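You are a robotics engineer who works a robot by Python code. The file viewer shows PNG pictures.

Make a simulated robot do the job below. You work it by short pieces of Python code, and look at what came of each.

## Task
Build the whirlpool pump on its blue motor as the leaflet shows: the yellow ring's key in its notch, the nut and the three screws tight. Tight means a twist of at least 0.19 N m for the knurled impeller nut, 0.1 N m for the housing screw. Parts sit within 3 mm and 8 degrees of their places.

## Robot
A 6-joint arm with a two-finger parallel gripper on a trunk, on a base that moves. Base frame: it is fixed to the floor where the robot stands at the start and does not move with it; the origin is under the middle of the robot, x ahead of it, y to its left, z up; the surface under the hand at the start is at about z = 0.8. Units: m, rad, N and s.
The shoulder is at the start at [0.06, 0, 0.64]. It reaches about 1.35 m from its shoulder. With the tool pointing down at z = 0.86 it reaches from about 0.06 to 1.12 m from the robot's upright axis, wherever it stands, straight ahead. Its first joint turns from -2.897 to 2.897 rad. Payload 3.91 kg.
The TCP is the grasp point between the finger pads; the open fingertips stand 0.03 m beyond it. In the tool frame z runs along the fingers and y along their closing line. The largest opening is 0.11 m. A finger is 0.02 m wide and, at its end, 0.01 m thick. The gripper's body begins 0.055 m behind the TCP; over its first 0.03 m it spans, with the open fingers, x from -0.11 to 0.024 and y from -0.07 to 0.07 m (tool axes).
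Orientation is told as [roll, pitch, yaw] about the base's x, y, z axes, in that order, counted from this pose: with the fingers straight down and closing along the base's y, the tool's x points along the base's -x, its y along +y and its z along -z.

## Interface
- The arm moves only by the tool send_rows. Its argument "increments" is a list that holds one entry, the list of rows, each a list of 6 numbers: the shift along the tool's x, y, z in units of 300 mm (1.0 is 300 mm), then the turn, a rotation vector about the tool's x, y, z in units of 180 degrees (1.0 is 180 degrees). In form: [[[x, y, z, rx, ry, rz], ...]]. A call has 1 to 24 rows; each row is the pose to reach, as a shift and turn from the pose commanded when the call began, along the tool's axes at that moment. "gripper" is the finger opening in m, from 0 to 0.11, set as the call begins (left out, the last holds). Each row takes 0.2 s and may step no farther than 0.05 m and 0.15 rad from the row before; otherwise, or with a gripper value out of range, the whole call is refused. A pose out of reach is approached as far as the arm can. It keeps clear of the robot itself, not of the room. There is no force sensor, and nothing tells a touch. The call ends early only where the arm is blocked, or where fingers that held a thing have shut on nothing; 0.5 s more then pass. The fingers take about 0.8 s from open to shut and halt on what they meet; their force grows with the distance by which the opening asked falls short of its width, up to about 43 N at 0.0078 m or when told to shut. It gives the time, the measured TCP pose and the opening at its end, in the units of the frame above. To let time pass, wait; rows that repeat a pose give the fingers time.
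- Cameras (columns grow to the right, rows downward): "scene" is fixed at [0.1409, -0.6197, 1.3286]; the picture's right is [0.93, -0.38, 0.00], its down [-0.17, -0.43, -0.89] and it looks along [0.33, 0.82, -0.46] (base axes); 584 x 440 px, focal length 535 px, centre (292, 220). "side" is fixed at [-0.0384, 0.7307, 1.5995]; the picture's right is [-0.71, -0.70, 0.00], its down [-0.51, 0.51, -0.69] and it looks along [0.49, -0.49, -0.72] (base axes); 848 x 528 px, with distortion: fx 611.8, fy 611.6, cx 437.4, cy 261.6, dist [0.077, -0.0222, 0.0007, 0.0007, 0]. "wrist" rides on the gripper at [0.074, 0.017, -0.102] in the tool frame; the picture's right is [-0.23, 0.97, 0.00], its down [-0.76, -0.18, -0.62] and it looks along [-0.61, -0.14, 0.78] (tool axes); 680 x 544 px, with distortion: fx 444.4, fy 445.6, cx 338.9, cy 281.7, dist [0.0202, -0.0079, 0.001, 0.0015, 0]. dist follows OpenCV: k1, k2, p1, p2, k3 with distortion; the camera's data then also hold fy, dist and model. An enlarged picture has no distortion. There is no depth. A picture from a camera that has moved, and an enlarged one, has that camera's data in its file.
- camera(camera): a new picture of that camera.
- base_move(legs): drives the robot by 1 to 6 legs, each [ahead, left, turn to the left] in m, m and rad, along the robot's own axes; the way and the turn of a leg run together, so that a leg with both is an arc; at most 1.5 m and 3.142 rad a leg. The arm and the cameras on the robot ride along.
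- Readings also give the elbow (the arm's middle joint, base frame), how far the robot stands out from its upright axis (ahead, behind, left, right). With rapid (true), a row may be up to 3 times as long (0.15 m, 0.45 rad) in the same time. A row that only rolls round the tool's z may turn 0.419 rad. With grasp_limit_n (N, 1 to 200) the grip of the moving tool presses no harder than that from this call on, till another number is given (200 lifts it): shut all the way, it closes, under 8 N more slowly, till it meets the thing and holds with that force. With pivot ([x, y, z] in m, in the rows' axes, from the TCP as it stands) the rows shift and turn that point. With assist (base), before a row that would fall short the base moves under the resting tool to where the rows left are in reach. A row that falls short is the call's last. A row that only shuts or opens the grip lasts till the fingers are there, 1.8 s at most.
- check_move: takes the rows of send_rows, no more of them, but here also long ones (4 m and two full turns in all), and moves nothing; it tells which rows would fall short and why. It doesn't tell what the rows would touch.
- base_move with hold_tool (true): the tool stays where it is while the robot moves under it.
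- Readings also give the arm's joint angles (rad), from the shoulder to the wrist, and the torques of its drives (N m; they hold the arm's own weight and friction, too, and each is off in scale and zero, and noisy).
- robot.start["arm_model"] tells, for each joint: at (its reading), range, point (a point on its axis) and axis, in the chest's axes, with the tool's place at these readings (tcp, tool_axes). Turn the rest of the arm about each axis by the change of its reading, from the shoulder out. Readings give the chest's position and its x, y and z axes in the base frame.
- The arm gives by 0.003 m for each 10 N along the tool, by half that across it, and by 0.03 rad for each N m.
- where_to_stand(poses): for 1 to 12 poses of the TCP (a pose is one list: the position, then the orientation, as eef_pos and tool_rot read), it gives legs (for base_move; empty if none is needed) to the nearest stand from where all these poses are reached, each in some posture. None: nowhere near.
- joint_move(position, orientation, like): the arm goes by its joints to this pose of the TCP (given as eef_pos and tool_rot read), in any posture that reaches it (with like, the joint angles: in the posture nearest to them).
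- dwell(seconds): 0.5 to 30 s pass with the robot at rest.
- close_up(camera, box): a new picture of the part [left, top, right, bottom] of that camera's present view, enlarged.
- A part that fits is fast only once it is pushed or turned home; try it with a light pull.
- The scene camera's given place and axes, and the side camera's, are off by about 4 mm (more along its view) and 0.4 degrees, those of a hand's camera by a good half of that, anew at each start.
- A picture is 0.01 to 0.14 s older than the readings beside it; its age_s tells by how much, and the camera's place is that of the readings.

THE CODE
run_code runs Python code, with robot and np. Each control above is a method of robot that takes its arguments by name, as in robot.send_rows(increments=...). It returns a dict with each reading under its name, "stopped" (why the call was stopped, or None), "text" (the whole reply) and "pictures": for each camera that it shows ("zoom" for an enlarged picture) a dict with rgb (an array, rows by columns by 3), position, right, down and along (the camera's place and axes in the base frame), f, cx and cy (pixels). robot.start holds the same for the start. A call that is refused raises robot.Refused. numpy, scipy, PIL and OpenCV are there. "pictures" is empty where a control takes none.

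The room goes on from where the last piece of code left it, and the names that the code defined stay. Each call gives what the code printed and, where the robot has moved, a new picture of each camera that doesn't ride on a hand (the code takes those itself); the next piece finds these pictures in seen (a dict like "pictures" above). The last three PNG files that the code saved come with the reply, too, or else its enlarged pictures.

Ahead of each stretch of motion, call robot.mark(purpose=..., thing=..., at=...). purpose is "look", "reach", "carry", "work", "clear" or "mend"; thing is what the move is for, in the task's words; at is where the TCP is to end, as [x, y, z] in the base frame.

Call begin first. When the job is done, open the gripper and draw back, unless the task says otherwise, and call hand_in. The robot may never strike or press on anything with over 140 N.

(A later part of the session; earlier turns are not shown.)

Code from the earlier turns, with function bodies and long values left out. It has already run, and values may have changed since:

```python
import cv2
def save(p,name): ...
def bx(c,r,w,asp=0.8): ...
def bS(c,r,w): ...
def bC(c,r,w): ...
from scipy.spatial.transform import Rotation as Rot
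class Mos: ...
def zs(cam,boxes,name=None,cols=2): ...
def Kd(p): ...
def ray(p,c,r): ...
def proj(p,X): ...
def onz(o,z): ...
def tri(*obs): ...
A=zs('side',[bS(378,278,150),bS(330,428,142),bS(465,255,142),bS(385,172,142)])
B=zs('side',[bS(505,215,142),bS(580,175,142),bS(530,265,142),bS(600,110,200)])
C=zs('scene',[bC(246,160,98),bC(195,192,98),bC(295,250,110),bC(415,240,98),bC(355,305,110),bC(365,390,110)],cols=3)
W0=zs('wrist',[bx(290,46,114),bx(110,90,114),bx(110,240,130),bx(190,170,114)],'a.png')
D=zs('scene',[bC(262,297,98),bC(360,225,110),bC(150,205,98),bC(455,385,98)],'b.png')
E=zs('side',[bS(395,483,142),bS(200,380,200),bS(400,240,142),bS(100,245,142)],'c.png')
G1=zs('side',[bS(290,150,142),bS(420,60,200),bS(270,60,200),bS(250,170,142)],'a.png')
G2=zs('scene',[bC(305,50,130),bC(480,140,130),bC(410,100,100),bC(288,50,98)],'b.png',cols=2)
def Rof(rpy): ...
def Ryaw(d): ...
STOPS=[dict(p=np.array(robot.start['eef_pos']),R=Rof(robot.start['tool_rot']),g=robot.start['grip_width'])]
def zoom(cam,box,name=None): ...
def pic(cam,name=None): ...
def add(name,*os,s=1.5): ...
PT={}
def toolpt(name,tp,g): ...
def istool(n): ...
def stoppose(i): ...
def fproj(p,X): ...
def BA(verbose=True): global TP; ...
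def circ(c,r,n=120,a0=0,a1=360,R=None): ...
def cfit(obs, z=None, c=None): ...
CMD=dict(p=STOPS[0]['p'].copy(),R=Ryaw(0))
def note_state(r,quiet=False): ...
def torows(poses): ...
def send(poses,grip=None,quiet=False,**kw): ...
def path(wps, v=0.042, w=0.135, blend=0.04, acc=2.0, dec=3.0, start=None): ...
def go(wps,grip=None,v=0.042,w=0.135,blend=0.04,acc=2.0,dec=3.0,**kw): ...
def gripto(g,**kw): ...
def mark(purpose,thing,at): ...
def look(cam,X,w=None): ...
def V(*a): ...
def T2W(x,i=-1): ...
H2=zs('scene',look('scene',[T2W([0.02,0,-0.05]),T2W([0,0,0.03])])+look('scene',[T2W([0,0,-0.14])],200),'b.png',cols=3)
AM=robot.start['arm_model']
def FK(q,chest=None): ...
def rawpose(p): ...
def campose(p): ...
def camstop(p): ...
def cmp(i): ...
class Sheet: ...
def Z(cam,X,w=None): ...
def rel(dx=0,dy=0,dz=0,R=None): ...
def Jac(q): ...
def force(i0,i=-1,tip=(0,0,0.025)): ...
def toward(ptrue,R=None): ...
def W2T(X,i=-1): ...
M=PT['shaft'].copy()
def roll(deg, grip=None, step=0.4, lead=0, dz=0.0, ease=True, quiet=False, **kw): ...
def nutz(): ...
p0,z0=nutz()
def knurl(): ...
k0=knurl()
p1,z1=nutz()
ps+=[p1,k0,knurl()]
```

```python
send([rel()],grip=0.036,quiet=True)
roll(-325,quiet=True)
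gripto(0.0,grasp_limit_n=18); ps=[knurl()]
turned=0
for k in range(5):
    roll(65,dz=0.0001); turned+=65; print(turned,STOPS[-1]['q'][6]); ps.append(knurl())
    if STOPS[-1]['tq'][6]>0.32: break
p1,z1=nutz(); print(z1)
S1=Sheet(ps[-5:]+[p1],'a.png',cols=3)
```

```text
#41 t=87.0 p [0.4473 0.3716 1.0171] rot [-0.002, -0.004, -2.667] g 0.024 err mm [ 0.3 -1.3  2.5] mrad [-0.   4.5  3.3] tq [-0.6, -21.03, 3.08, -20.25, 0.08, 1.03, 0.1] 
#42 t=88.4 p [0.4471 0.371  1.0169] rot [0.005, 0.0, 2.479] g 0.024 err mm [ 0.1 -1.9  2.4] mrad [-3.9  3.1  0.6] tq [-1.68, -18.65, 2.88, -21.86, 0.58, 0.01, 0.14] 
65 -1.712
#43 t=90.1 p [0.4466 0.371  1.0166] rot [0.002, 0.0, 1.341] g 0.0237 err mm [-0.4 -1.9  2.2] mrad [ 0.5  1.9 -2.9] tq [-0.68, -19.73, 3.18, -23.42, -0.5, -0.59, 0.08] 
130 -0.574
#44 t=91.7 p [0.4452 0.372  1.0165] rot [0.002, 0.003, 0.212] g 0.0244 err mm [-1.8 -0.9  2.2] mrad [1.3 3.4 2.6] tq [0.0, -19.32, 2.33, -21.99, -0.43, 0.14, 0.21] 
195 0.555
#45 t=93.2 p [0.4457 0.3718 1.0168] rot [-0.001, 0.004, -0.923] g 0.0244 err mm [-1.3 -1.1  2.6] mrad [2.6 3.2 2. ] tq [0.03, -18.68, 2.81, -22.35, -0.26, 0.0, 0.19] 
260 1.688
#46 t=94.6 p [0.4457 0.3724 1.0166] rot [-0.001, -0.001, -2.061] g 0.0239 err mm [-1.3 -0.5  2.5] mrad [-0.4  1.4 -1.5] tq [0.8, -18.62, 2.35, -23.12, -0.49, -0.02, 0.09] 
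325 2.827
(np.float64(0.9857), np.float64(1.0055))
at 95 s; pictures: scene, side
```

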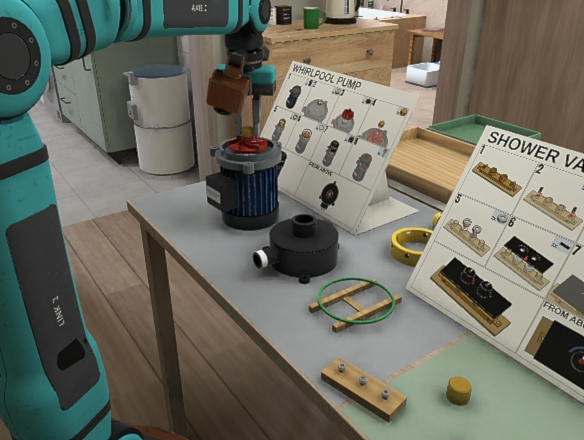

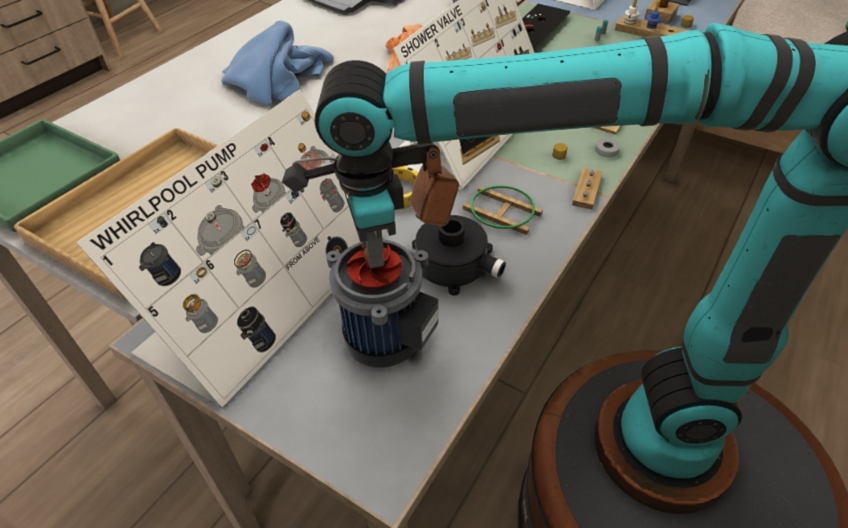

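```python
def small(p,k=0.8): return cv2.resize(p['rgb'],None,fx=k,fy=k,interpolation=cv2.INTER_AREA)
save(np.vstack([np.hstack([small(p) for p in ps[:3]]),np.hstack([small(p) for p in ps[3:6]])]),'a.png')
save(cv2.resize(p1['rgb'][160:360,160:440],None,fx=4,fy=4,interpolation=cv2.INTER_CUBIC),'b.png')
```

```text
at 95 s; pictures: a.png, b.png
```

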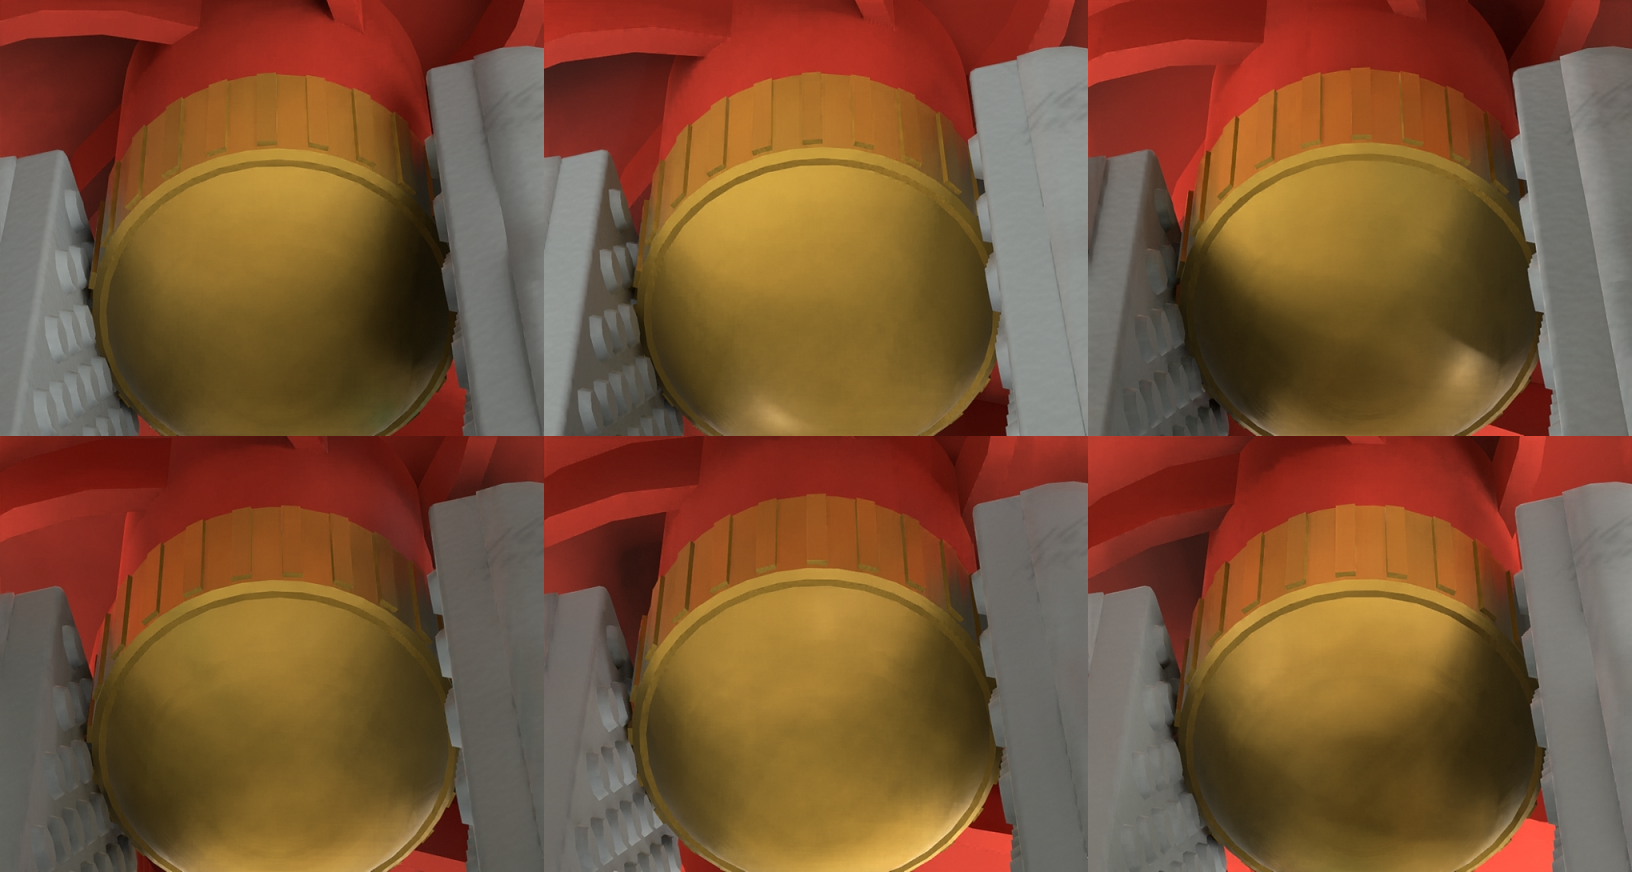

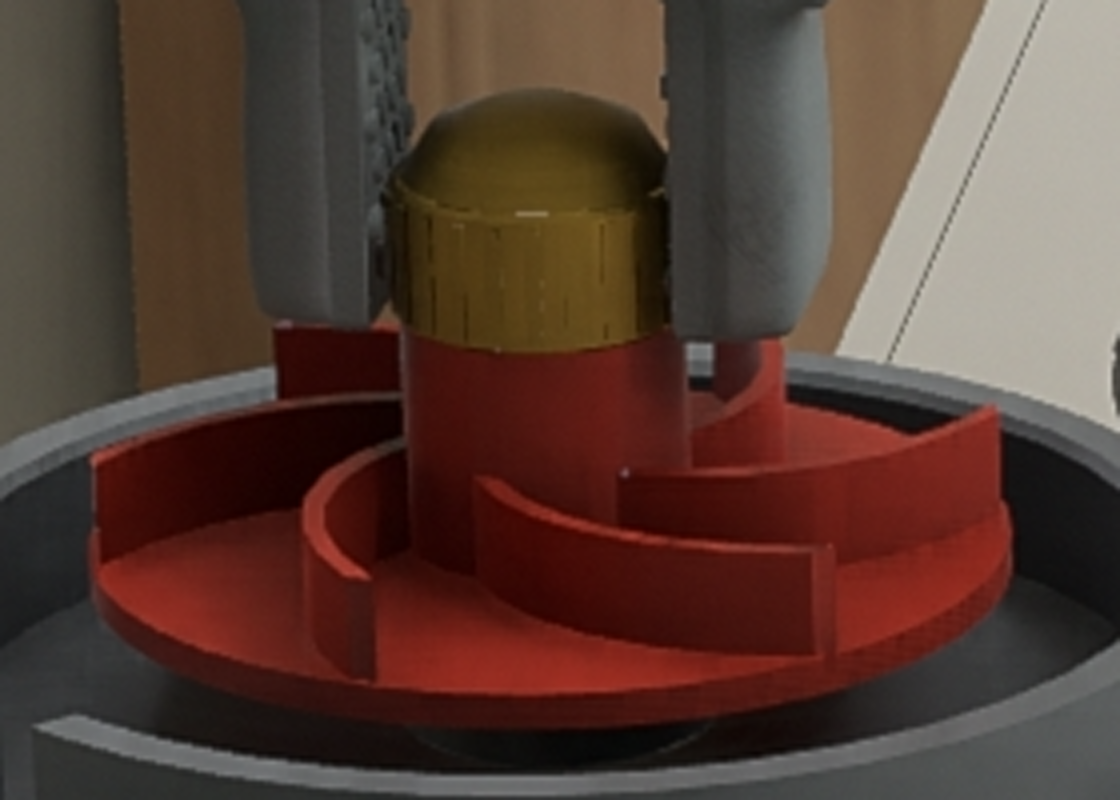

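```python
gripto(0.0,grasp_limit_n=36); ps=[knurl()]
roll(1.5,ease=False); ps.append(knurl()); print(STOPS[-1]['q'][6])
if STOPS[-1]['tq'][6]<0.45:
    roll(2.5,ease=False); ps.append(knurl()); print(STOPS[-1]['q'][6])
save(np.hstack([small(p) for p in ps]),'a.png')
p2,z2=nutz(); print(z2); Sheet([p1,p2],'b.png')
```

```text
#47 t=95.1 p [0.4457 0.3723 1.0166] rot [-0.004, 0.0, -2.065] g 0.0237 err mm [-1.3 -0.6  2.5] mrad [ 1.9  3.5 -5.5] tq [1.0, -19.35, 2.33, -21.11, -0.7, 0.49, 0.21] 
#48 t=95.7 p [0.4462 0.3724 1.0157] rot [-0.003, -0.001, -2.089] g 0.0236 err mm [-0.8 -0.5  1.6] mrad [ 0.6  3.1 -3.3] tq [0.34, -17.39, 2.85, -22.54, -0.7, -0.23, 0.15] 
2.854
#49 t=96.5 p [0.446  0.3721 1.0157] rot [-0.002, -0.005, -2.131] g 0.0234 err mm [-1.  -0.8  1.6] mrad [-3.2  4.3 -1.7] tq [0.19, -17.82, 3.22, -22.56, -0.76, -0.28, 0.12] 
2.899
(np.float64(0.9857), np.float64(1.0055))
at 97 s; pictures: scene, side, a.png, b.png
```

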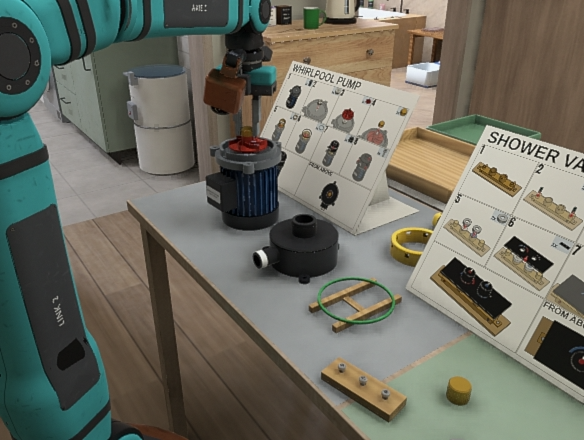

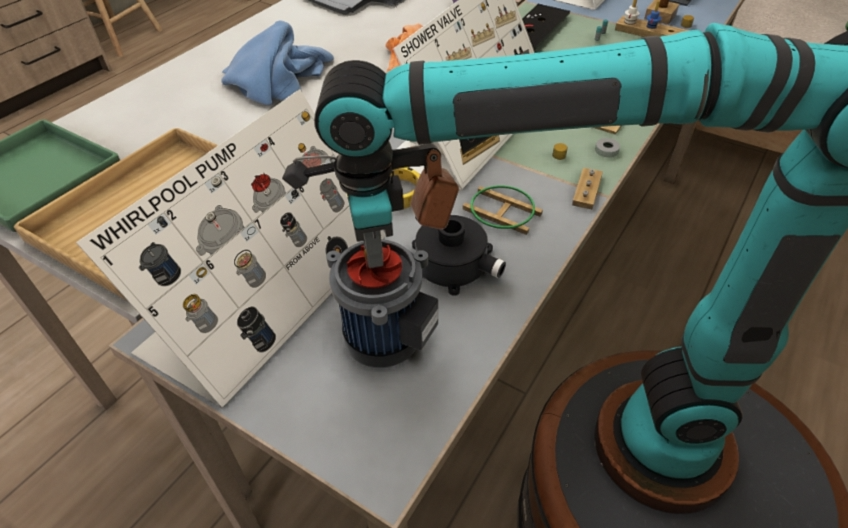

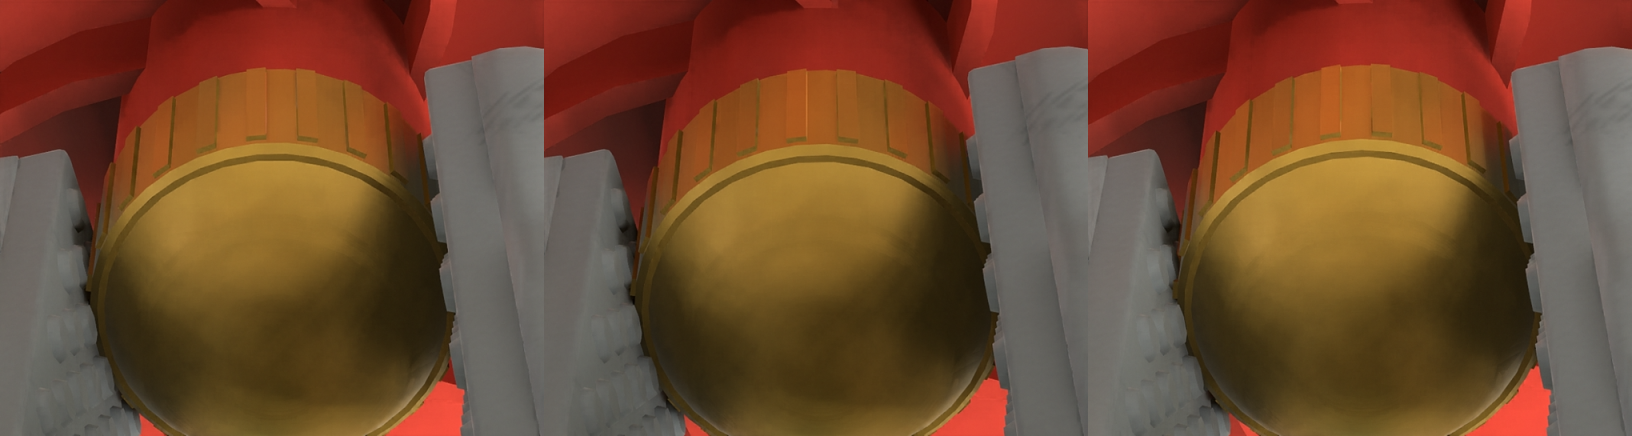

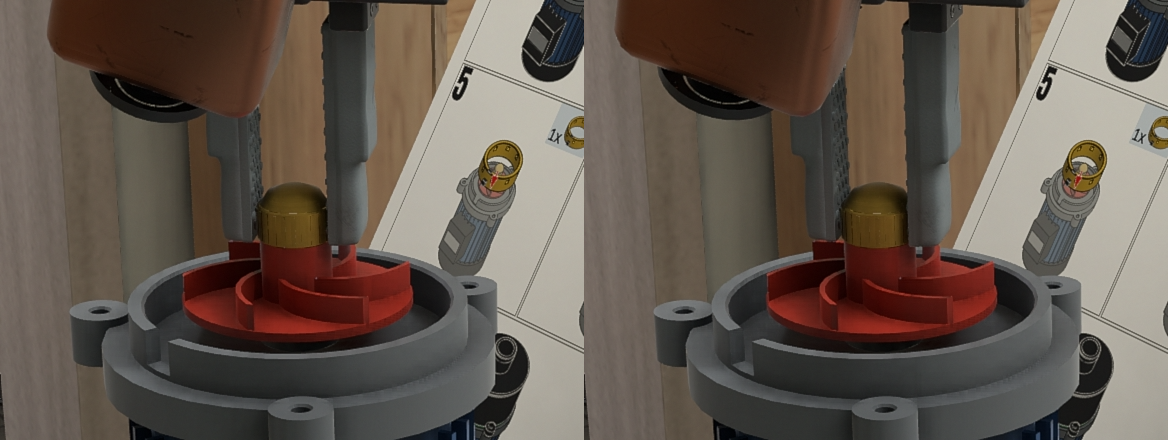

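```python
send([rel()],grip=0.036,quiet=True)
roll(-200,quiet=True)
gripto(0.0,grasp_limit_n=200); ps=[knurl()]
roll(22,ease=False); ps.append(knurl()); print(STOPS[-1]['q'][6])
p3,z3=nutz(); print(z3)
save(np.hstack([small(p) for p in ps]),'a.png'); Sheet([p2,p3],'b.png')
```

```text
#52 t=100.7 p [0.4454 0.3728 1.0151] rot [0.003, 0.003, 1.366] g 0.0237 err mm [-1.6 -0.1  1. ] mrad [-2.3  3.6  4.6] tq [0.78, -19.21, 2.63, -22.49, -0.81, -0.56, 0.11] 
#53 t=101.5 p [0.4458 0.373  1.0153] rot [0.006, 0.005, 0.984] g 0.0237 err mm [-1.2  0.1  1.2] mrad [-0.8  7.8  6.6] tq [0.33, -19.85, 3.27, -22.54, -0.7, -0.3, 0.12] 
-0.218
(np.float64(0.9857), np.float64(1.0055))
at 102 s; pictures: scene, side, a.png, b.png
```

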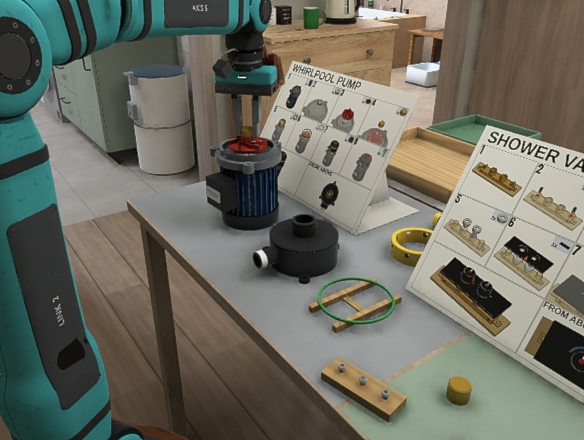

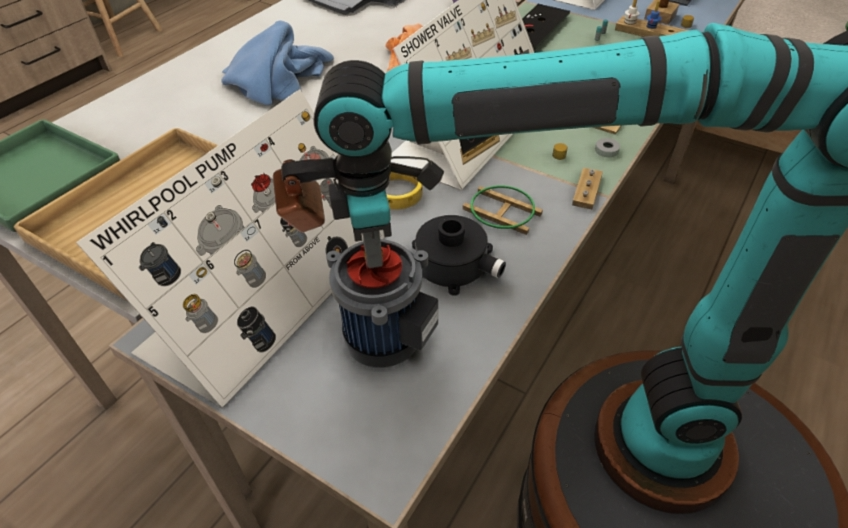

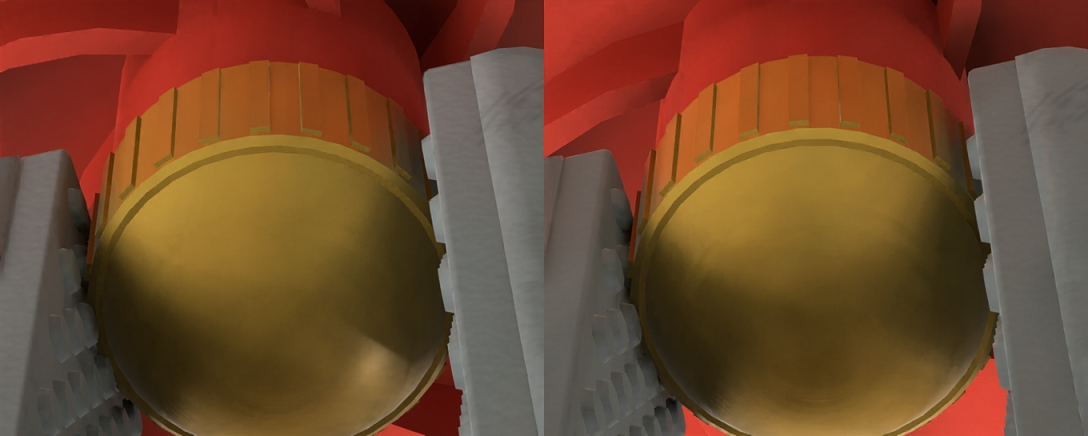

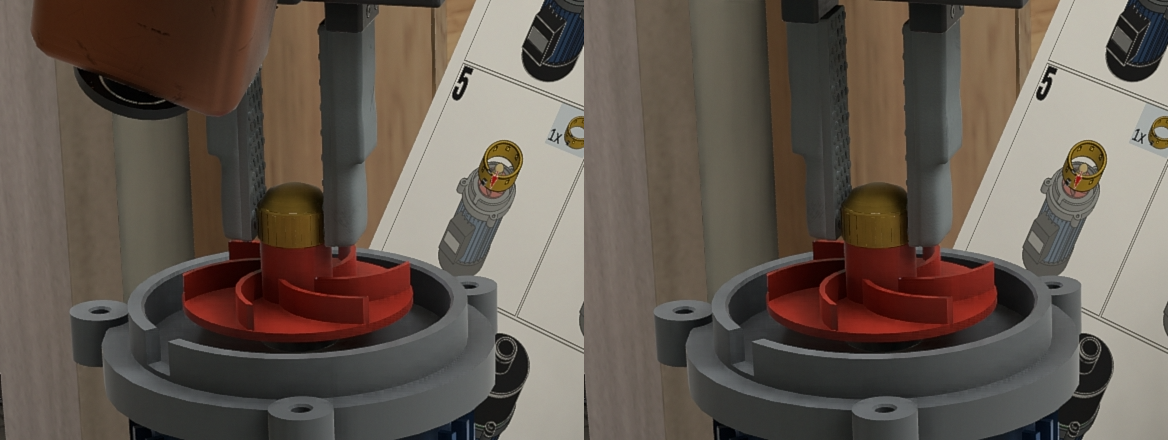

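```python
roll(22,ease=False); ps.append(knurl()); print(STOPS[-1]['q'][6])
roll(20,ease=False); ps.append(knurl()); print(STOPS[-1]['q'][6])
p4,z4=nutz(); print(z4)
save(np.hstack([small(p) for p in ps[-3:]]),'a.png'); Sheet([p3,p4],'b.png')
```

```text
#54 t=102.3 p [0.4454 0.3726 1.0153] rot [-0.001, 0.006, 0.603] g 0.0238 err mm [-1.6 -0.3  1.2] mrad [-4.2  4.4  9.6] tq [0.82, -18.43, 2.42, -22.48, -0.32, -0.21, 0.38] 
0.166
#55 t=103.1 p [0.4449 0.3723 1.0152] rot [0.0, 0.005, 0.254] g 0.0235 err mm [-2.1 -0.6  1.1] mrad [-1.2  4.8  9.7] tq [-0.33, -19.5, 2.74, -21.56, -0.23, 0.12, 0.49] 
0.513
None
at 103 s; pictures: scene, side, a.png, b.png
```

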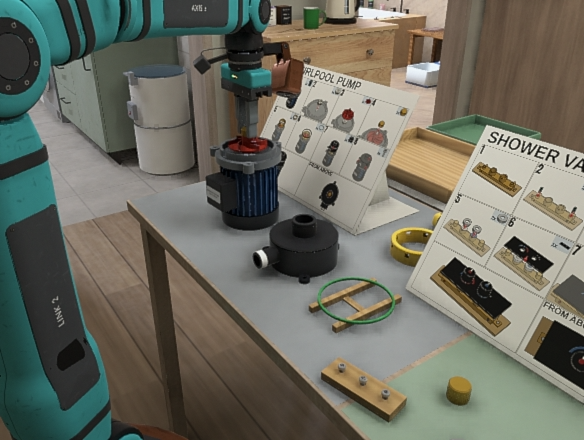

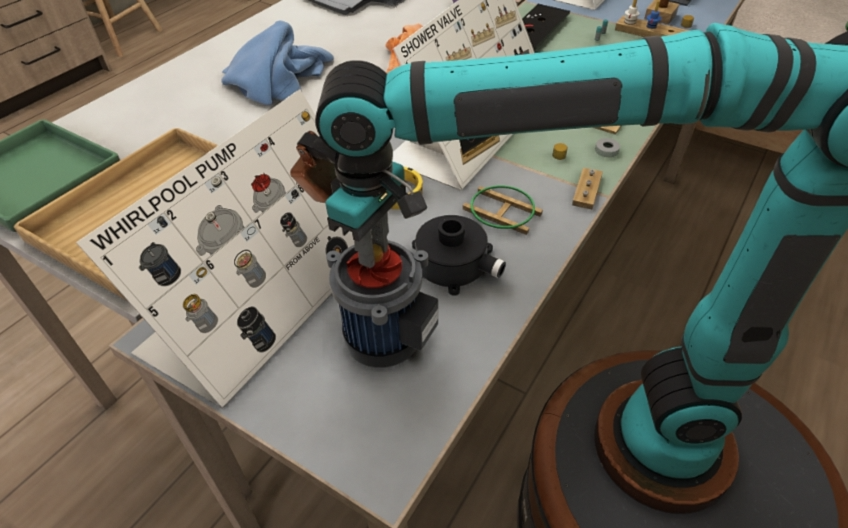

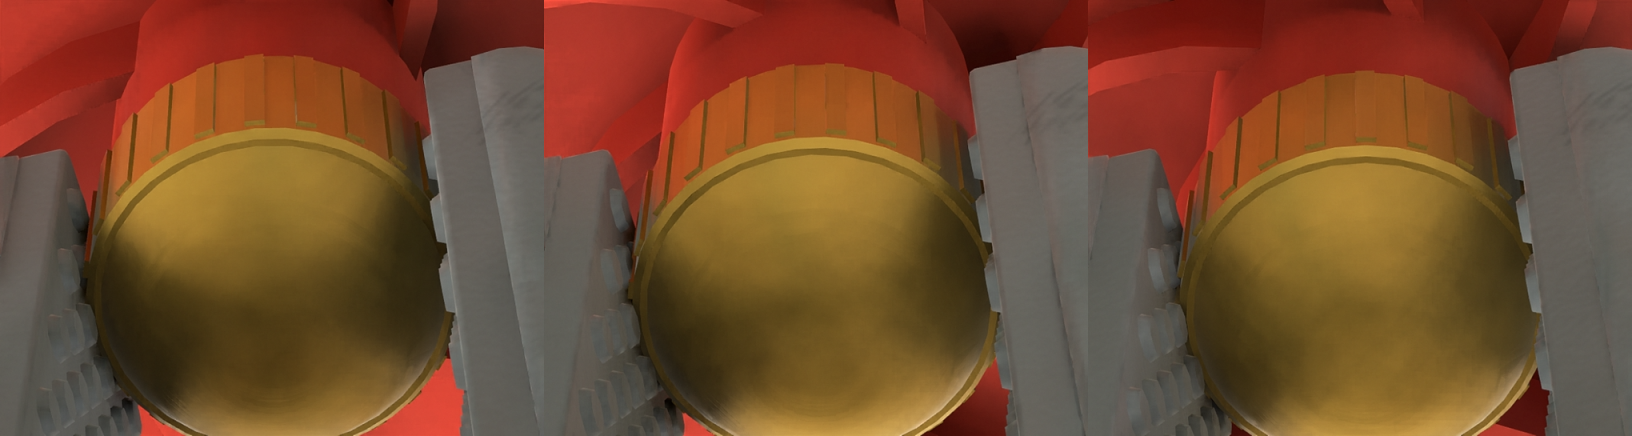

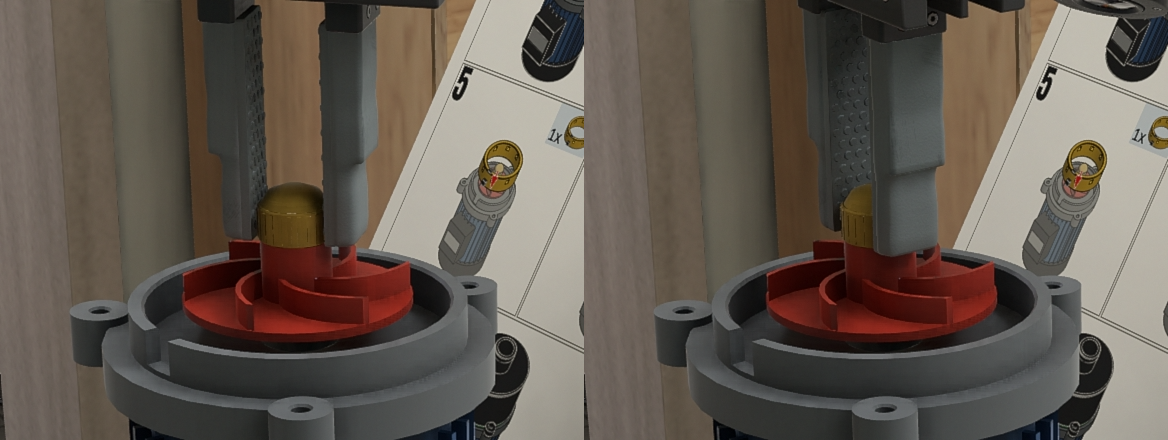

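```python
CH=V(0.0645,0.002,0.6365)
def IK(p,R,q0):
    q=np.array(q0,float); idx=[0,1,3,4,5,6]
    for it in range(60):
        ax,pt,tcp,Rt=Jac(q); e=np.concatenate([np.array(p)-CH-tcp,Rot.from_matrix(R@Rt.T).as_rotvec()])
        if np.linalg.norm(e)<1e-5: break
        J=np.vstack([np.cross(ax,tcp-pt).T,ax.T])[:,idx]
        d=np.linalg.solve(J.T@J+1e-4*np.eye(6),J.T@e); q[idx]+=d*min(1,0.3/np.abs(d).max())
    return q
def boxpts(x,y,z,s=0.01):
    g=[np.linspace(a,b,max(2,int(np.ceil((b-a)/s))+1)) for a,b in (x,y,z)]
    P=np.stack(np.meshgrid(*g),-1).reshape(-1,3)
    m=np.zeros(len(P),bool)
    for j,(a,b) in enumerate((x,y,z)): m|=np.isclose(P[:,j],a)|np.isclose(P[:,j],b)
    return P[m]
def handpts(g):
    return np.vstack([boxpts((-.01,.01),(g/2,g/2+.01),(0.005,.03),.005),boxpts((-.01,.01),(-g/2-.01,-g/2),(0.005,.03),.005),
      boxpts((-.011,.011),(g/2,g/2+.015),(-.06,.005)),boxpts((-.011,.011),(-g/2-.015,-g/2),(-.06,.005)),
      boxpts((-.025,.025),(-.058,.058),(-.10,-.055)),boxpts((-.05,-.02),(-.02,.02),(-.10,-.06)),
      boxpts((-.125,-.05),(-.026,.026),(-.15,-.055)),boxpts((.06,.11),(-.003,.043),(-.14,-.092)),boxpts((-.035,.035),(-.035,.035),(-.16,-.1))])
def quad(a,b,c,s=0.005):
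    a,b,c=map(np.array,(a,b,c)); u=np.linspace(0,1,int(np.linalg.norm(b-a)/s)+2); v=np.linspace(0,1,int(np.linalg.norm(c-a)/s)+2)
    return (a+u[:,None,None]*(b-a)+v[None,:,None]*(c-a)).reshape(-1,3)
from scipy.spatial import cKDTree
l1b=onz(D(849,277),0.801); l1t=PT['leaftop']; l1l=onz(E(1358,378),0.801)
l2b=onz(B(168,116),0.801); l2t=tri(G1(1163,203),G2(906,155))[0]
nn=(l1l-l1b)/np.linalg.norm(l1l-l1b); uu=V(nn[1],-nn[0],0)
print(l1b,l1t,l1l,l2b,l2t,nn,np.degrees(np.arctan2(uu[1],uu[0])))
def cyl(c,r,z0,z1): return np.vstack([circ([c[0],c[1],z],r,80) for z in np.arange(z0,z1,0.005)]+[circ([c[0],c[1],z1],rr,80) for rr in np.arange(r,0,-0.005)])
ENV={'leaf1':cKDTree(quad(l1b,l1t,l1l)),'leaf2':cKDTree(quad(l2b,l2t,l2b-0.42*nn)),
 'motor':cKDTree(np.vstack([cyl(M,0.085,0.8,0.962),cyl(M,0.04,0.96,0.975),cyl(M,0.013,0.96,1.005)])),
 'housing':cKDTree(np.vstack([cyl(PT['inlet'],0.065,0.8,0.856),cyl(PT['inlet'],0.023,0.85,0.885)]))}
def clear(poses,g,q0=None,extra=None,show=True):
    q=STOPS[-1]['q'] if q0 is None else q0; H=handpts(g); best={}
    lo=np.array(AM['range'])[:,0]; hi=np.array(AM['range'])[:,1]; marg=9
    for i,(p,R) in enumerate(poses):
        q=IK(p,R,q); ax,pt,tcp,_=Jac(q); pt=pt+CH
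        marg=min(marg,np.delete(np.minimum(q-lo,hi-q),2).min())
        parts={'hand':(H@R.T+p,0),'wrist':(np.array([pt[5]+ax[5]*s for s in(-0.02,0,0.02)]),0.052),'fore':(np.array([pt[5]-ax[4]*s for s in np.arange(0.06,0.56,0.02)]),0.06)}
        if extra is not None: parts['held']=(extra@R.T+p,0)
        for pn,(P,rad) in parts.items():
            for en,T in ENV.items():
                d=T.query(P)[0].min()-rad
                if d<best.get((pn,en),(9,0))[0]: best[(pn,en)]=(d,i)
            d=P[:,2].min()-rad-0.7995
            if d<best.get((pn,'table'),(9,0))[0]: best[(pn,'table')]=(d,i)
    if show: print(len(poses),'rows; joint margin %.2f'%marg,{k:(round(1000*v[0]),v[1]) for k,v in best.items() if v[0]<0.045},np.round(q,2))
    return q
yr=cfit([A(1216,860),A(1468,845),A(1340,772),A(1345,932),C(179,660),C(330,733),W0(139,810),W0(290,694)]); print(yr,PT['ykey'])
Y=yr[0]
for yaw in (-30,-15,0,14,25,35,45,60):
    print(yaw,end=' '); clear([(V(Y[0],Y[1],z),Ryaw(yaw)) for z in (0.9,0.87,0.845)],0.11)
```

```text
[0.6158 0.2159 0.801 ] [0.7592 0.2497 1.0632] [0.5174 0.6212 0.801 ] [0.6073 0.0137 0.801 ] [0.7506 0.0478 1.064 ] [-0.2359  0.9718  0.    ] 13.646458750503895
(array([0.6936, 0.1107, 0.8283]), np.float64(0.0424), np.float64(0.2)) [0.7025 0.0659 0.8305]
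-30 3 rows; joint margin 0.72 {('hand', 'leaf2'): (6, 0), ('hand', 'table'): (15, 2), ('wrist', 'leaf2'): (10, 2)} [-0.17  0.13  0.    1.85 -0.    1.17  0.7 ]
-15 3 rows; joint margin 0.72 {('hand', 'leaf2'): (8, 0), ('hand', 'table'): (15, 2), ('wrist', 'leaf2'): (10, 2)} [-0.17  0.13  0.    1.85 -0.    1.17  0.44]
0 3 rows; joint margin 0.72 {('hand', 'leaf2'): (7, 0), ('hand', 'table'): (15, 2), ('wrist', 'leaf2'): (10, 2)} [-0.17  0.13  0.    1.85 -0.    1.17  0.17]
14 3 rows; joint margin 0.72 {('hand', 'leaf2'): (8, 0), ('hand', 'table'): (15, 2), ('wrist', 'leaf2'): (10, 2)} [-0.17  0.13  0.    1.85 -0.    1.17 -0.07]
25 3 rows; joint margin 0.72 {('hand', 'leaf2'): (13, 1), ('hand', 'table'): (15, 2), ('wrist', 'leaf2'): (10, 2)} [-0.17  0.13  0.    1.85 -0.    1.17 -0.26]
35 3 rows; joint margin 0.72 {('hand', 'leaf2'): (11, 0), ('hand', 'table'): (15, 2), ('wrist', 'leaf2'): (10, 2)} [-0.17  0.13  0.    1.85 -0.    1.17 -0.44]
45 3 rows; joint margin 0.72 {('hand', 'leaf1'): (33, 0), ('hand', 'leaf2'): (13, 0), ('hand', 'table'): (15, 2), ('wrist', 'leaf2'): (10, 2)} [-0.17  0.13  0.    1.85 -0.    1.17 -0.61]
60 3 rows; joint margin 0.72 {('hand', 'leaf1'): (11, 0), ('hand', 'leaf2'): (24, 0), ('hand', 'table'): (15, 2), ('wrist', 'leaf2'): (10, 2)} [-0.17  0.13  0.    1.85 -0.    1.17 -0.87]
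at 103 s; pictures: none, as the robot has not moved
```

```python
def online(o,p0,d):
    t,v=ray(*o); s=np.linalg.lstsq(np.stack([d,-v],1),t-p0,rcond=None)[0]; return s[0],np.linalg.norm(p0+d*s[0]-t-v*s[1])
ax,pt,tcp,_=Jac(STOPS[1]['q']); wc=STOPS[1]['p']+pt[5]-tcp
print('cap',online(H2(1510,130),wc,ax[5]), 'CH',STOPS[1]['p']-tcp)
yawY=28
pre=V(Y[0],Y[1],0.868)
wp=[(V(M[0],M[1],1.065),Ryaw(15)),(V(0.56,0.13,1.02),Ryaw(22)),(pre+0.012*nn-0.03*uu+V(0,0,0.035),Ryaw(yawY)),(pre,Ryaw(yawY))]
P=path(wp,blend=0.06,dec=4); clear(P[3:],0.11)
```

```text
cap (np.float64(-0.04736217187947288), np.float64(0.001510611538395661)) CH [0.0636 0.002  0.6375]
12 rows; joint margin 0.48 {('hand', 'leaf2'): (12, 11), ('hand', 'motor'): (18, 0), ('hand', 'table'): (38, 11), ('wrist', 'leaf2'): (16, 11)} [-0.17  0.11  0.    1.82 -0.    1.21 -0.32]
at 103 s; pictures: none, as the robot has not moved
```

```python
mark('clear','knurled impeller nut',V(M[0],M[1],1.06))
gripto(0.04)
mark('reach','yellow ring',V(Y[0],Y[1],0.845))
send(path(wp,blend=0.06,dec=4),grip=0.11)
w=pic('wrist'); STOPS[-1]['w']=camstop(w)
S1=Sheet([w,Z('wrist',Y,340),Z('wrist',PT['ykey']),Z('side',T2W([0.02,0,-0.02]))],'a.png')
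```

```text
#56 t=103.7 p [0.4456 0.3723 1.0157] rot [0.003, 0.004, 0.246] g 0.0403 err mm [-1.4 -0.6  1.6] mrad [1.9 4.6 1.6] tq [-0.1, -19.81, 2.51, -22.08, -0.22, 0.16, 0.1] 
#57 t=107.2 p [0.6942 0.1082 0.8702] rot [-0.003, 0.004, 0.491] g 0.11 err mm [ 0.6 -2.5  2.2] mrad [-4.5  2.1  2.3] tq [-0.02, -30.58, 2.62, -21.83, -0.1, 0.03, 0.12]
at 107 s; pictures: scene, side, a.png
```

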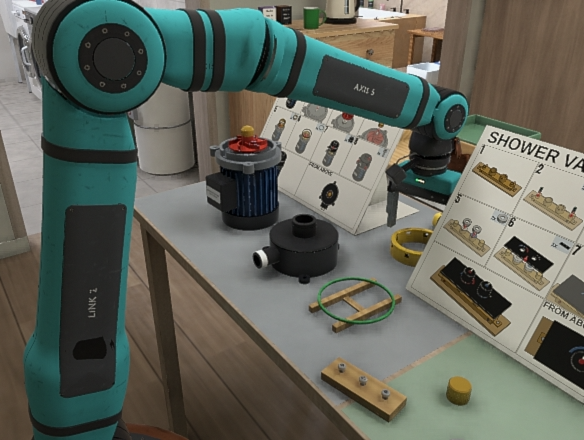

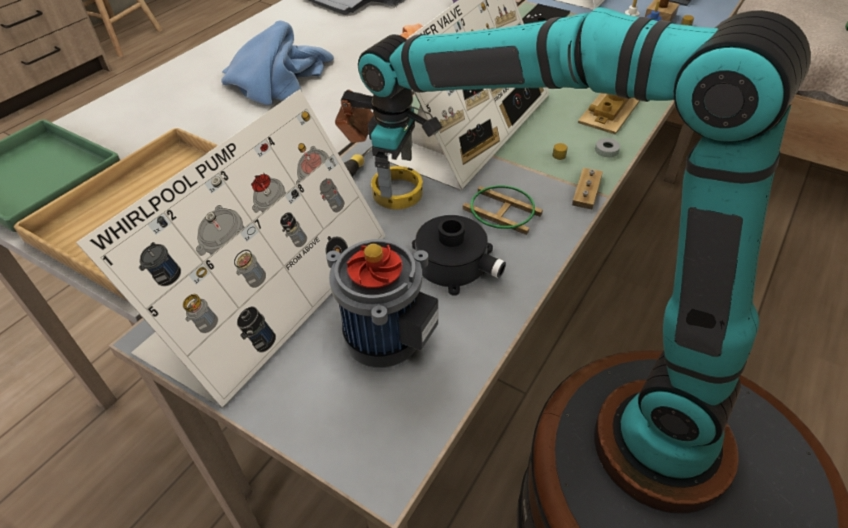

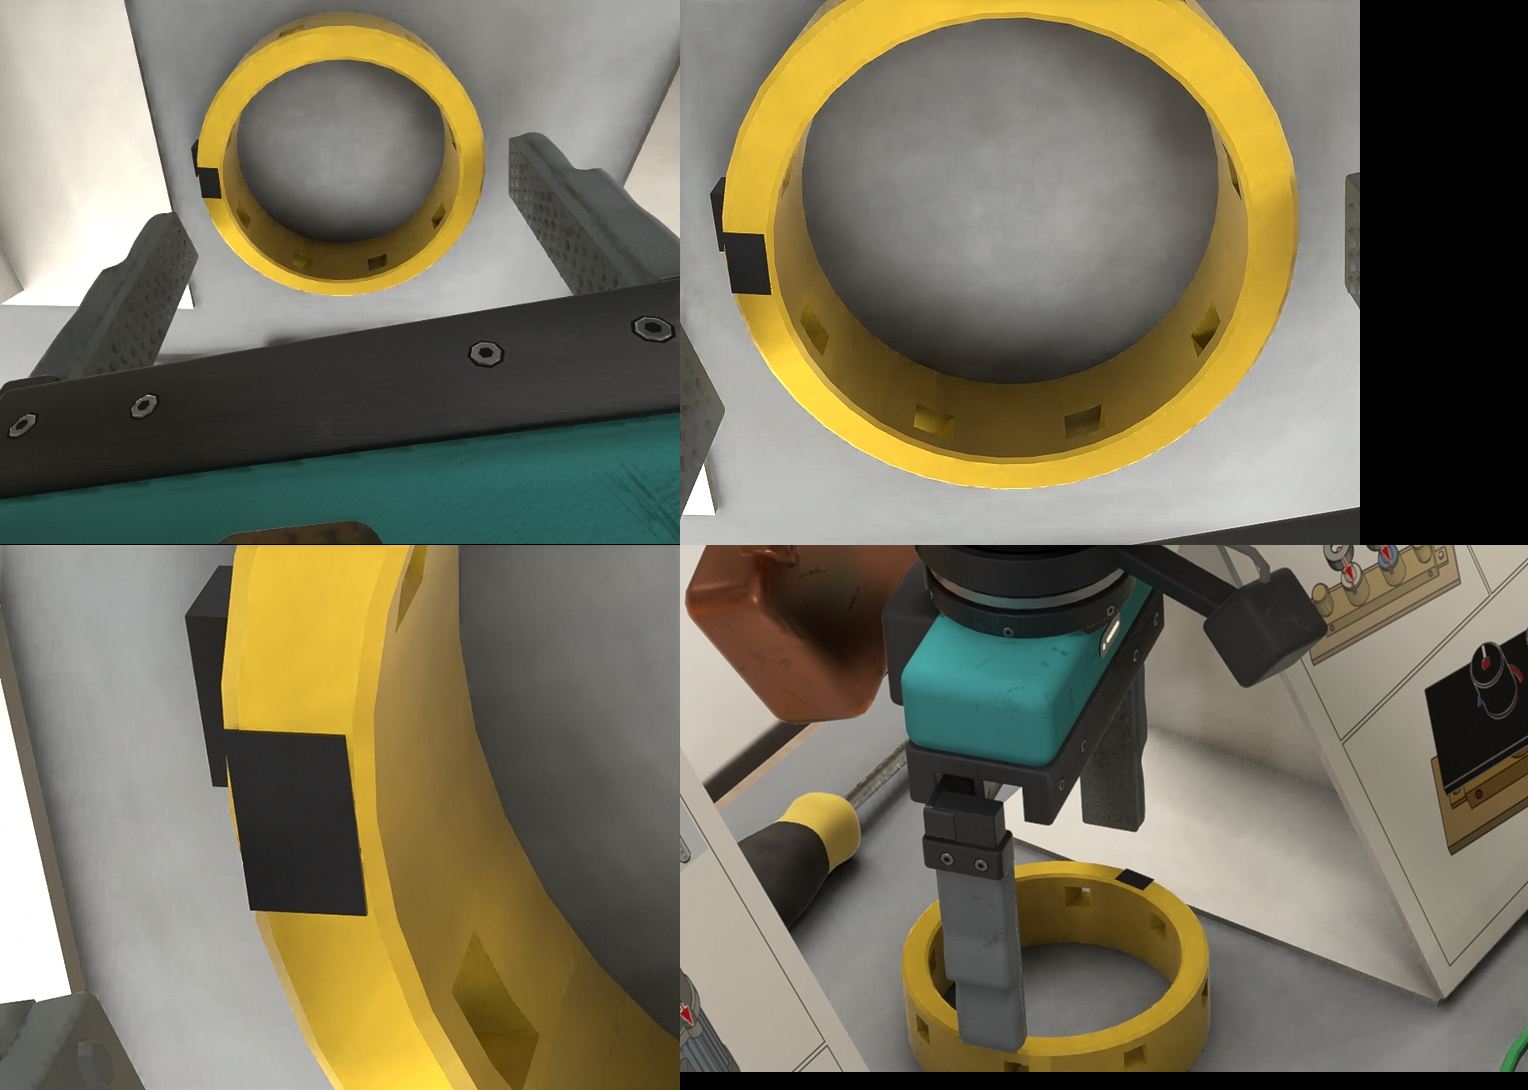

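```python
add('rs+2',S1(1062,785),s=2); add('rs+1',S1(1084,747),s=2); add('rs-1',S1(1137,654),s=2); add('rs-2',S1(1157,619),s=2)
add('ykey',S1(296,823),S1(1135,879),s=2)
add('f+-',S1(1137,833),s=3); add('f--',S1(1082,824),s=3)
BA(); cmp(57); M=PT['shaft'].copy()
yr=cfit([S1(767,230),S1(1253,225),S1(1010,13),S1(1010,462),S1(850,400),S1(1170,400),A(1213,860),A(1471,845),A(1340,770),A(1345,934),C(176,660),C(330,735)]); print(yr,PT['ykey'])
yo=cfit([S1(722,210),S1(1298,215),S1(1010,490),S1(820,420),S1(1200,420)],z=yr[0][2]-0.001); print(yo)
Y=yr[0]; k=PT['ykey']-Y; print(np.degrees(np.arctan2(k[1],k[0])),W2T(Y),W2T(yo[0]))
e1=onz(S1(345,735),0.83)-onz(S1(224,729),0.83); e2=onz(S1(367,916),0.83)-onz(S1(250,910),0.83); print([np.degrees(np.arctan2(-e[1],-e[0])) for e in(e1,e2)])
for n_ in('lugL','lugR','lugF'): d=PT[n_]-M; print(n_,np.hypot(d[0],d[1]),np.degrees(np.arctan2(d[1],d[0])))
Sheet([S1.ps[1],S1.ps[3]]).draw([circ(Y,yr[1],60),circ(Y-[0,0,.001],0.051,60)],'a.png')
```

```text
scene [ 0.0047 -0.001  -0.0021 -0.0009 -0.0004  0.0084]
side [ 0.0021 -0.0007  0.0026 -0.0016  0.0023 -0.002 ]
wrist [-0.0017  0.0027  0.0035 -0.0005  0.0031 -0.0003]
TP [ 0.0233  0.0252  0.0459 -0.0633  0.0098  0.0005  0.0303] rms 0.4672461761588336
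  res hlugR side 0 [-3.0867 -0.5346]
  res hubH side 13 [-3.3083 -1.2955]
  res hlugL wrist 20 [1.4458 0.9792]
stop 13 [ 0.0019  0.0007  0.0002  0.0002 -0.0011 -0.0002]
stop 17 [ 0.0002 -0.0005 -0.      0.0002  0.0007 -0.0002]
stop 20 [-0.0022  0.0004  0.0002  0.0002  0.0002  0.0001]
stop 57 [ 0.0003  0.0004 -0.0002 -0.0001  0.0006 -0.    ]
57 eef [ 0.1 -0.6  0. ] [-0.3 -0.4  0.2] cmd [-0.5  1.9 -2.2] [ 4.3 -2.5 -2.1] cam [0.1 1.5 0.3] [ 1.9  0.2 -2.7]
(array([0.6939, 0.1096, 0.8281]), np.float64(0.04305), np.float64(1.21)) [0.7043 0.0635 0.8284]
(array([0.6945, 0.1093, 0.8271]), np.float64(0.05098), np.float64(0.43))
-77.21625573104023 [-0.0004  0.0009  0.0421] [-0.0008  0.0003  0.0431]
[np.float64(-77.98709295012766), np.float64(-78.2391393945653)]
lugL 0.07325149109641975 142.23236664983682
lugR 0.07278598764434256 -107.66487940538374
lugF 0.07305142186191939 17.508559464048925
at 107 s; pictures: a.png
```

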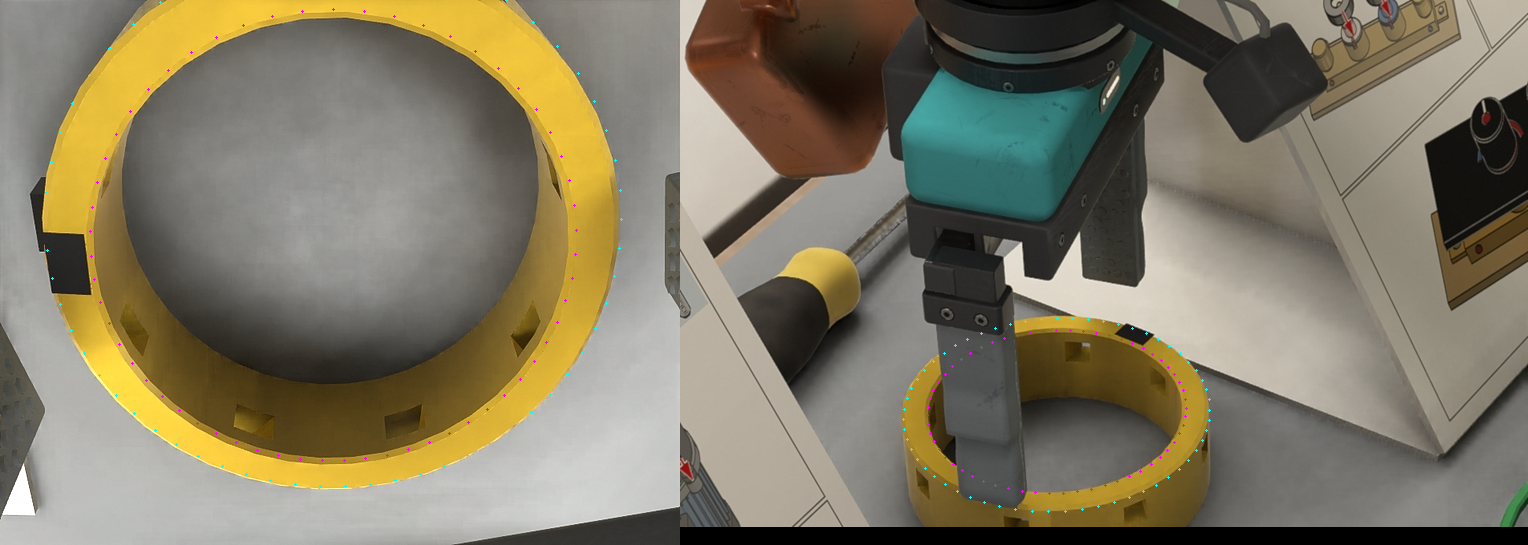

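```python
Y=V(0.6944,0.1094,0.828)
mark('reach','yellow ring',V(Y[0],Y[1],0.845))
go([toward(V(Y[0],Y[1],0.8452))],v=0.014,acc=1,dec=2)
gripto(0.0,grasp_limit_n=30)
yawP=yawY-84.65
wp=[(CMD['p']+0.006*nn+V(0,0,0.05),Ryaw(yawY)),(CMD['p']+0.025*nn-0.07*uu+V(0,0,0.14),Ryaw(yawY-8)),(V(0.52,0.17,1.06),Ryaw(-10)),(V(M[0],M[1],1.085),Ryaw(yawP+4)),(V(M[0],M[1]+0.001,1.021),Ryaw(yawP))]
P=path(wp,blend=0.04,dec=4)
ringpts=np.vstack([circ([0,0,z],r_,60) for z in (0.017,0.03,0.046) for r_ in (0.043,0.057)])
clear(P[:-4],0.10,extra=ringpts)
for p,R in P[-8:]: print(p)
print(STOPS[-1]['g'])
```

```text
#58 t=108.4 p [0.6923 0.1101 0.8458] rot [-0.003, 0.006, 0.491] g 0.11 err mm [-1.6 -1.2  2.8] mrad [-5.5  3.9  2.3] tq [0.22, -31.46, 2.65, -20.92, 0.0, -0.08, 0.1] 
#59 t=110.2 p [0.6924 0.1106 0.8457] rot [0.002, 0.004, 0.491] g 0.1012 err mm [-1.5 -0.7  2.7] mrad [-0.1  4.5  2.3] tq [-1.37, -30.94, 2.33, -20.96, 0.02, 0.03, 0.22] 
14 rows; joint margin 0.42 {('hand', 'leaf2'): (17, 0), ('hand', 'table'): (24, 0), ('wrist', 'leaf2'): (13, 0), ('held', 'leaf2'): (34, 2), ('held', 'motor'): (28, 12), ('held', 'table'): (8, 0)} [-0.73 -0.11  0.    1.67  0.    1.59  1.59]
[0.4919 0.2469 1.0695]
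[0.4787 0.2831 1.074 ]
[0.4655 0.3192 1.0785]
[0.4543 0.3499 1.0805]
[0.4472 0.3695 1.067 ]
[0.4463 0.3724 1.0416]
[0.4463 0.3726 1.0261]
[0.4463 0.3727 1.021 ]
0.1012
at 110 s; pictures: scene, side
```

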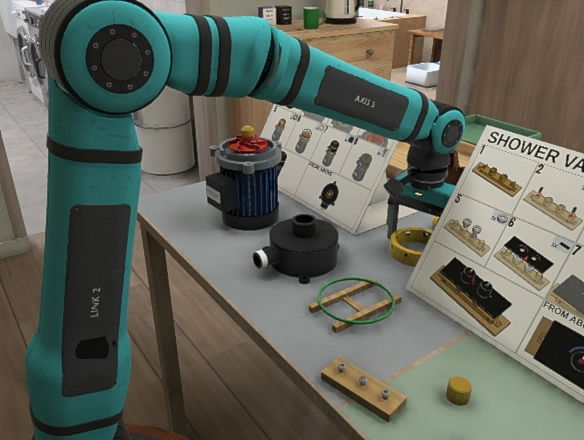

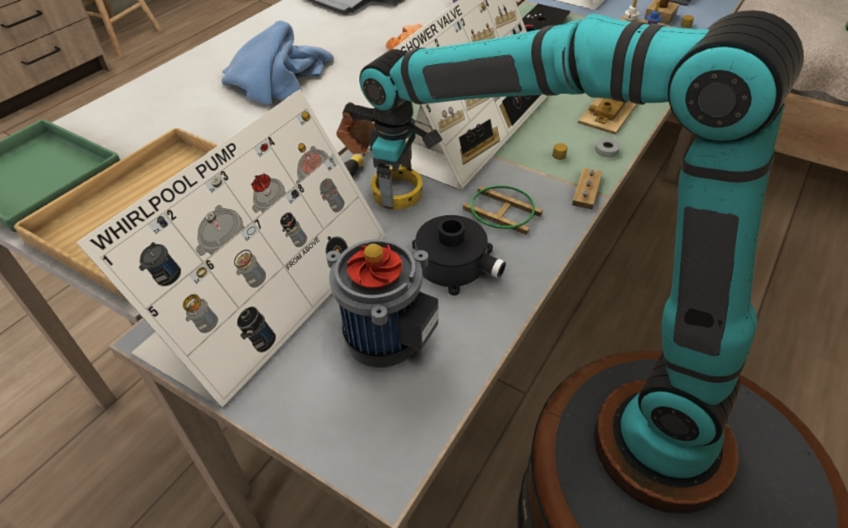

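```python
mark('carry','yellow ring',V(M[0],M[1],0.995))
wp[-1]=(V(M[0],M[1]+0.001,1.024),Ryaw(yawP))
send(path(wp,blend=0.04,dec=5))
w=pic('wrist'); STOPS[-1]['w']=camstop(w)
nd=V(np.cos(np.radians(197.35)),np.sin(np.radians(197.35)),0); Mz=lambda z:V(M[0],M[1],z)
S1=Sheet([Z('side',Mz(0.975),150),Z('scene',Mz(0.975)),w,Z('wrist',Mz(0.98)+0.052*nd,170)],'a.png')
```

```text
#60 t=115.0 p [0.4466 0.3706 1.0263] rot [0.001, -0.002, -0.992] g 0.1012 err mm [ 0.3 -2.1  2.3] mrad [-1.1 -1.9 -3.3] tq [-0.45, -20.55, 3.07, -21.47, -0.09, 0.29, 0.16]
at 115 s; pictures: scene, side, a.png
```

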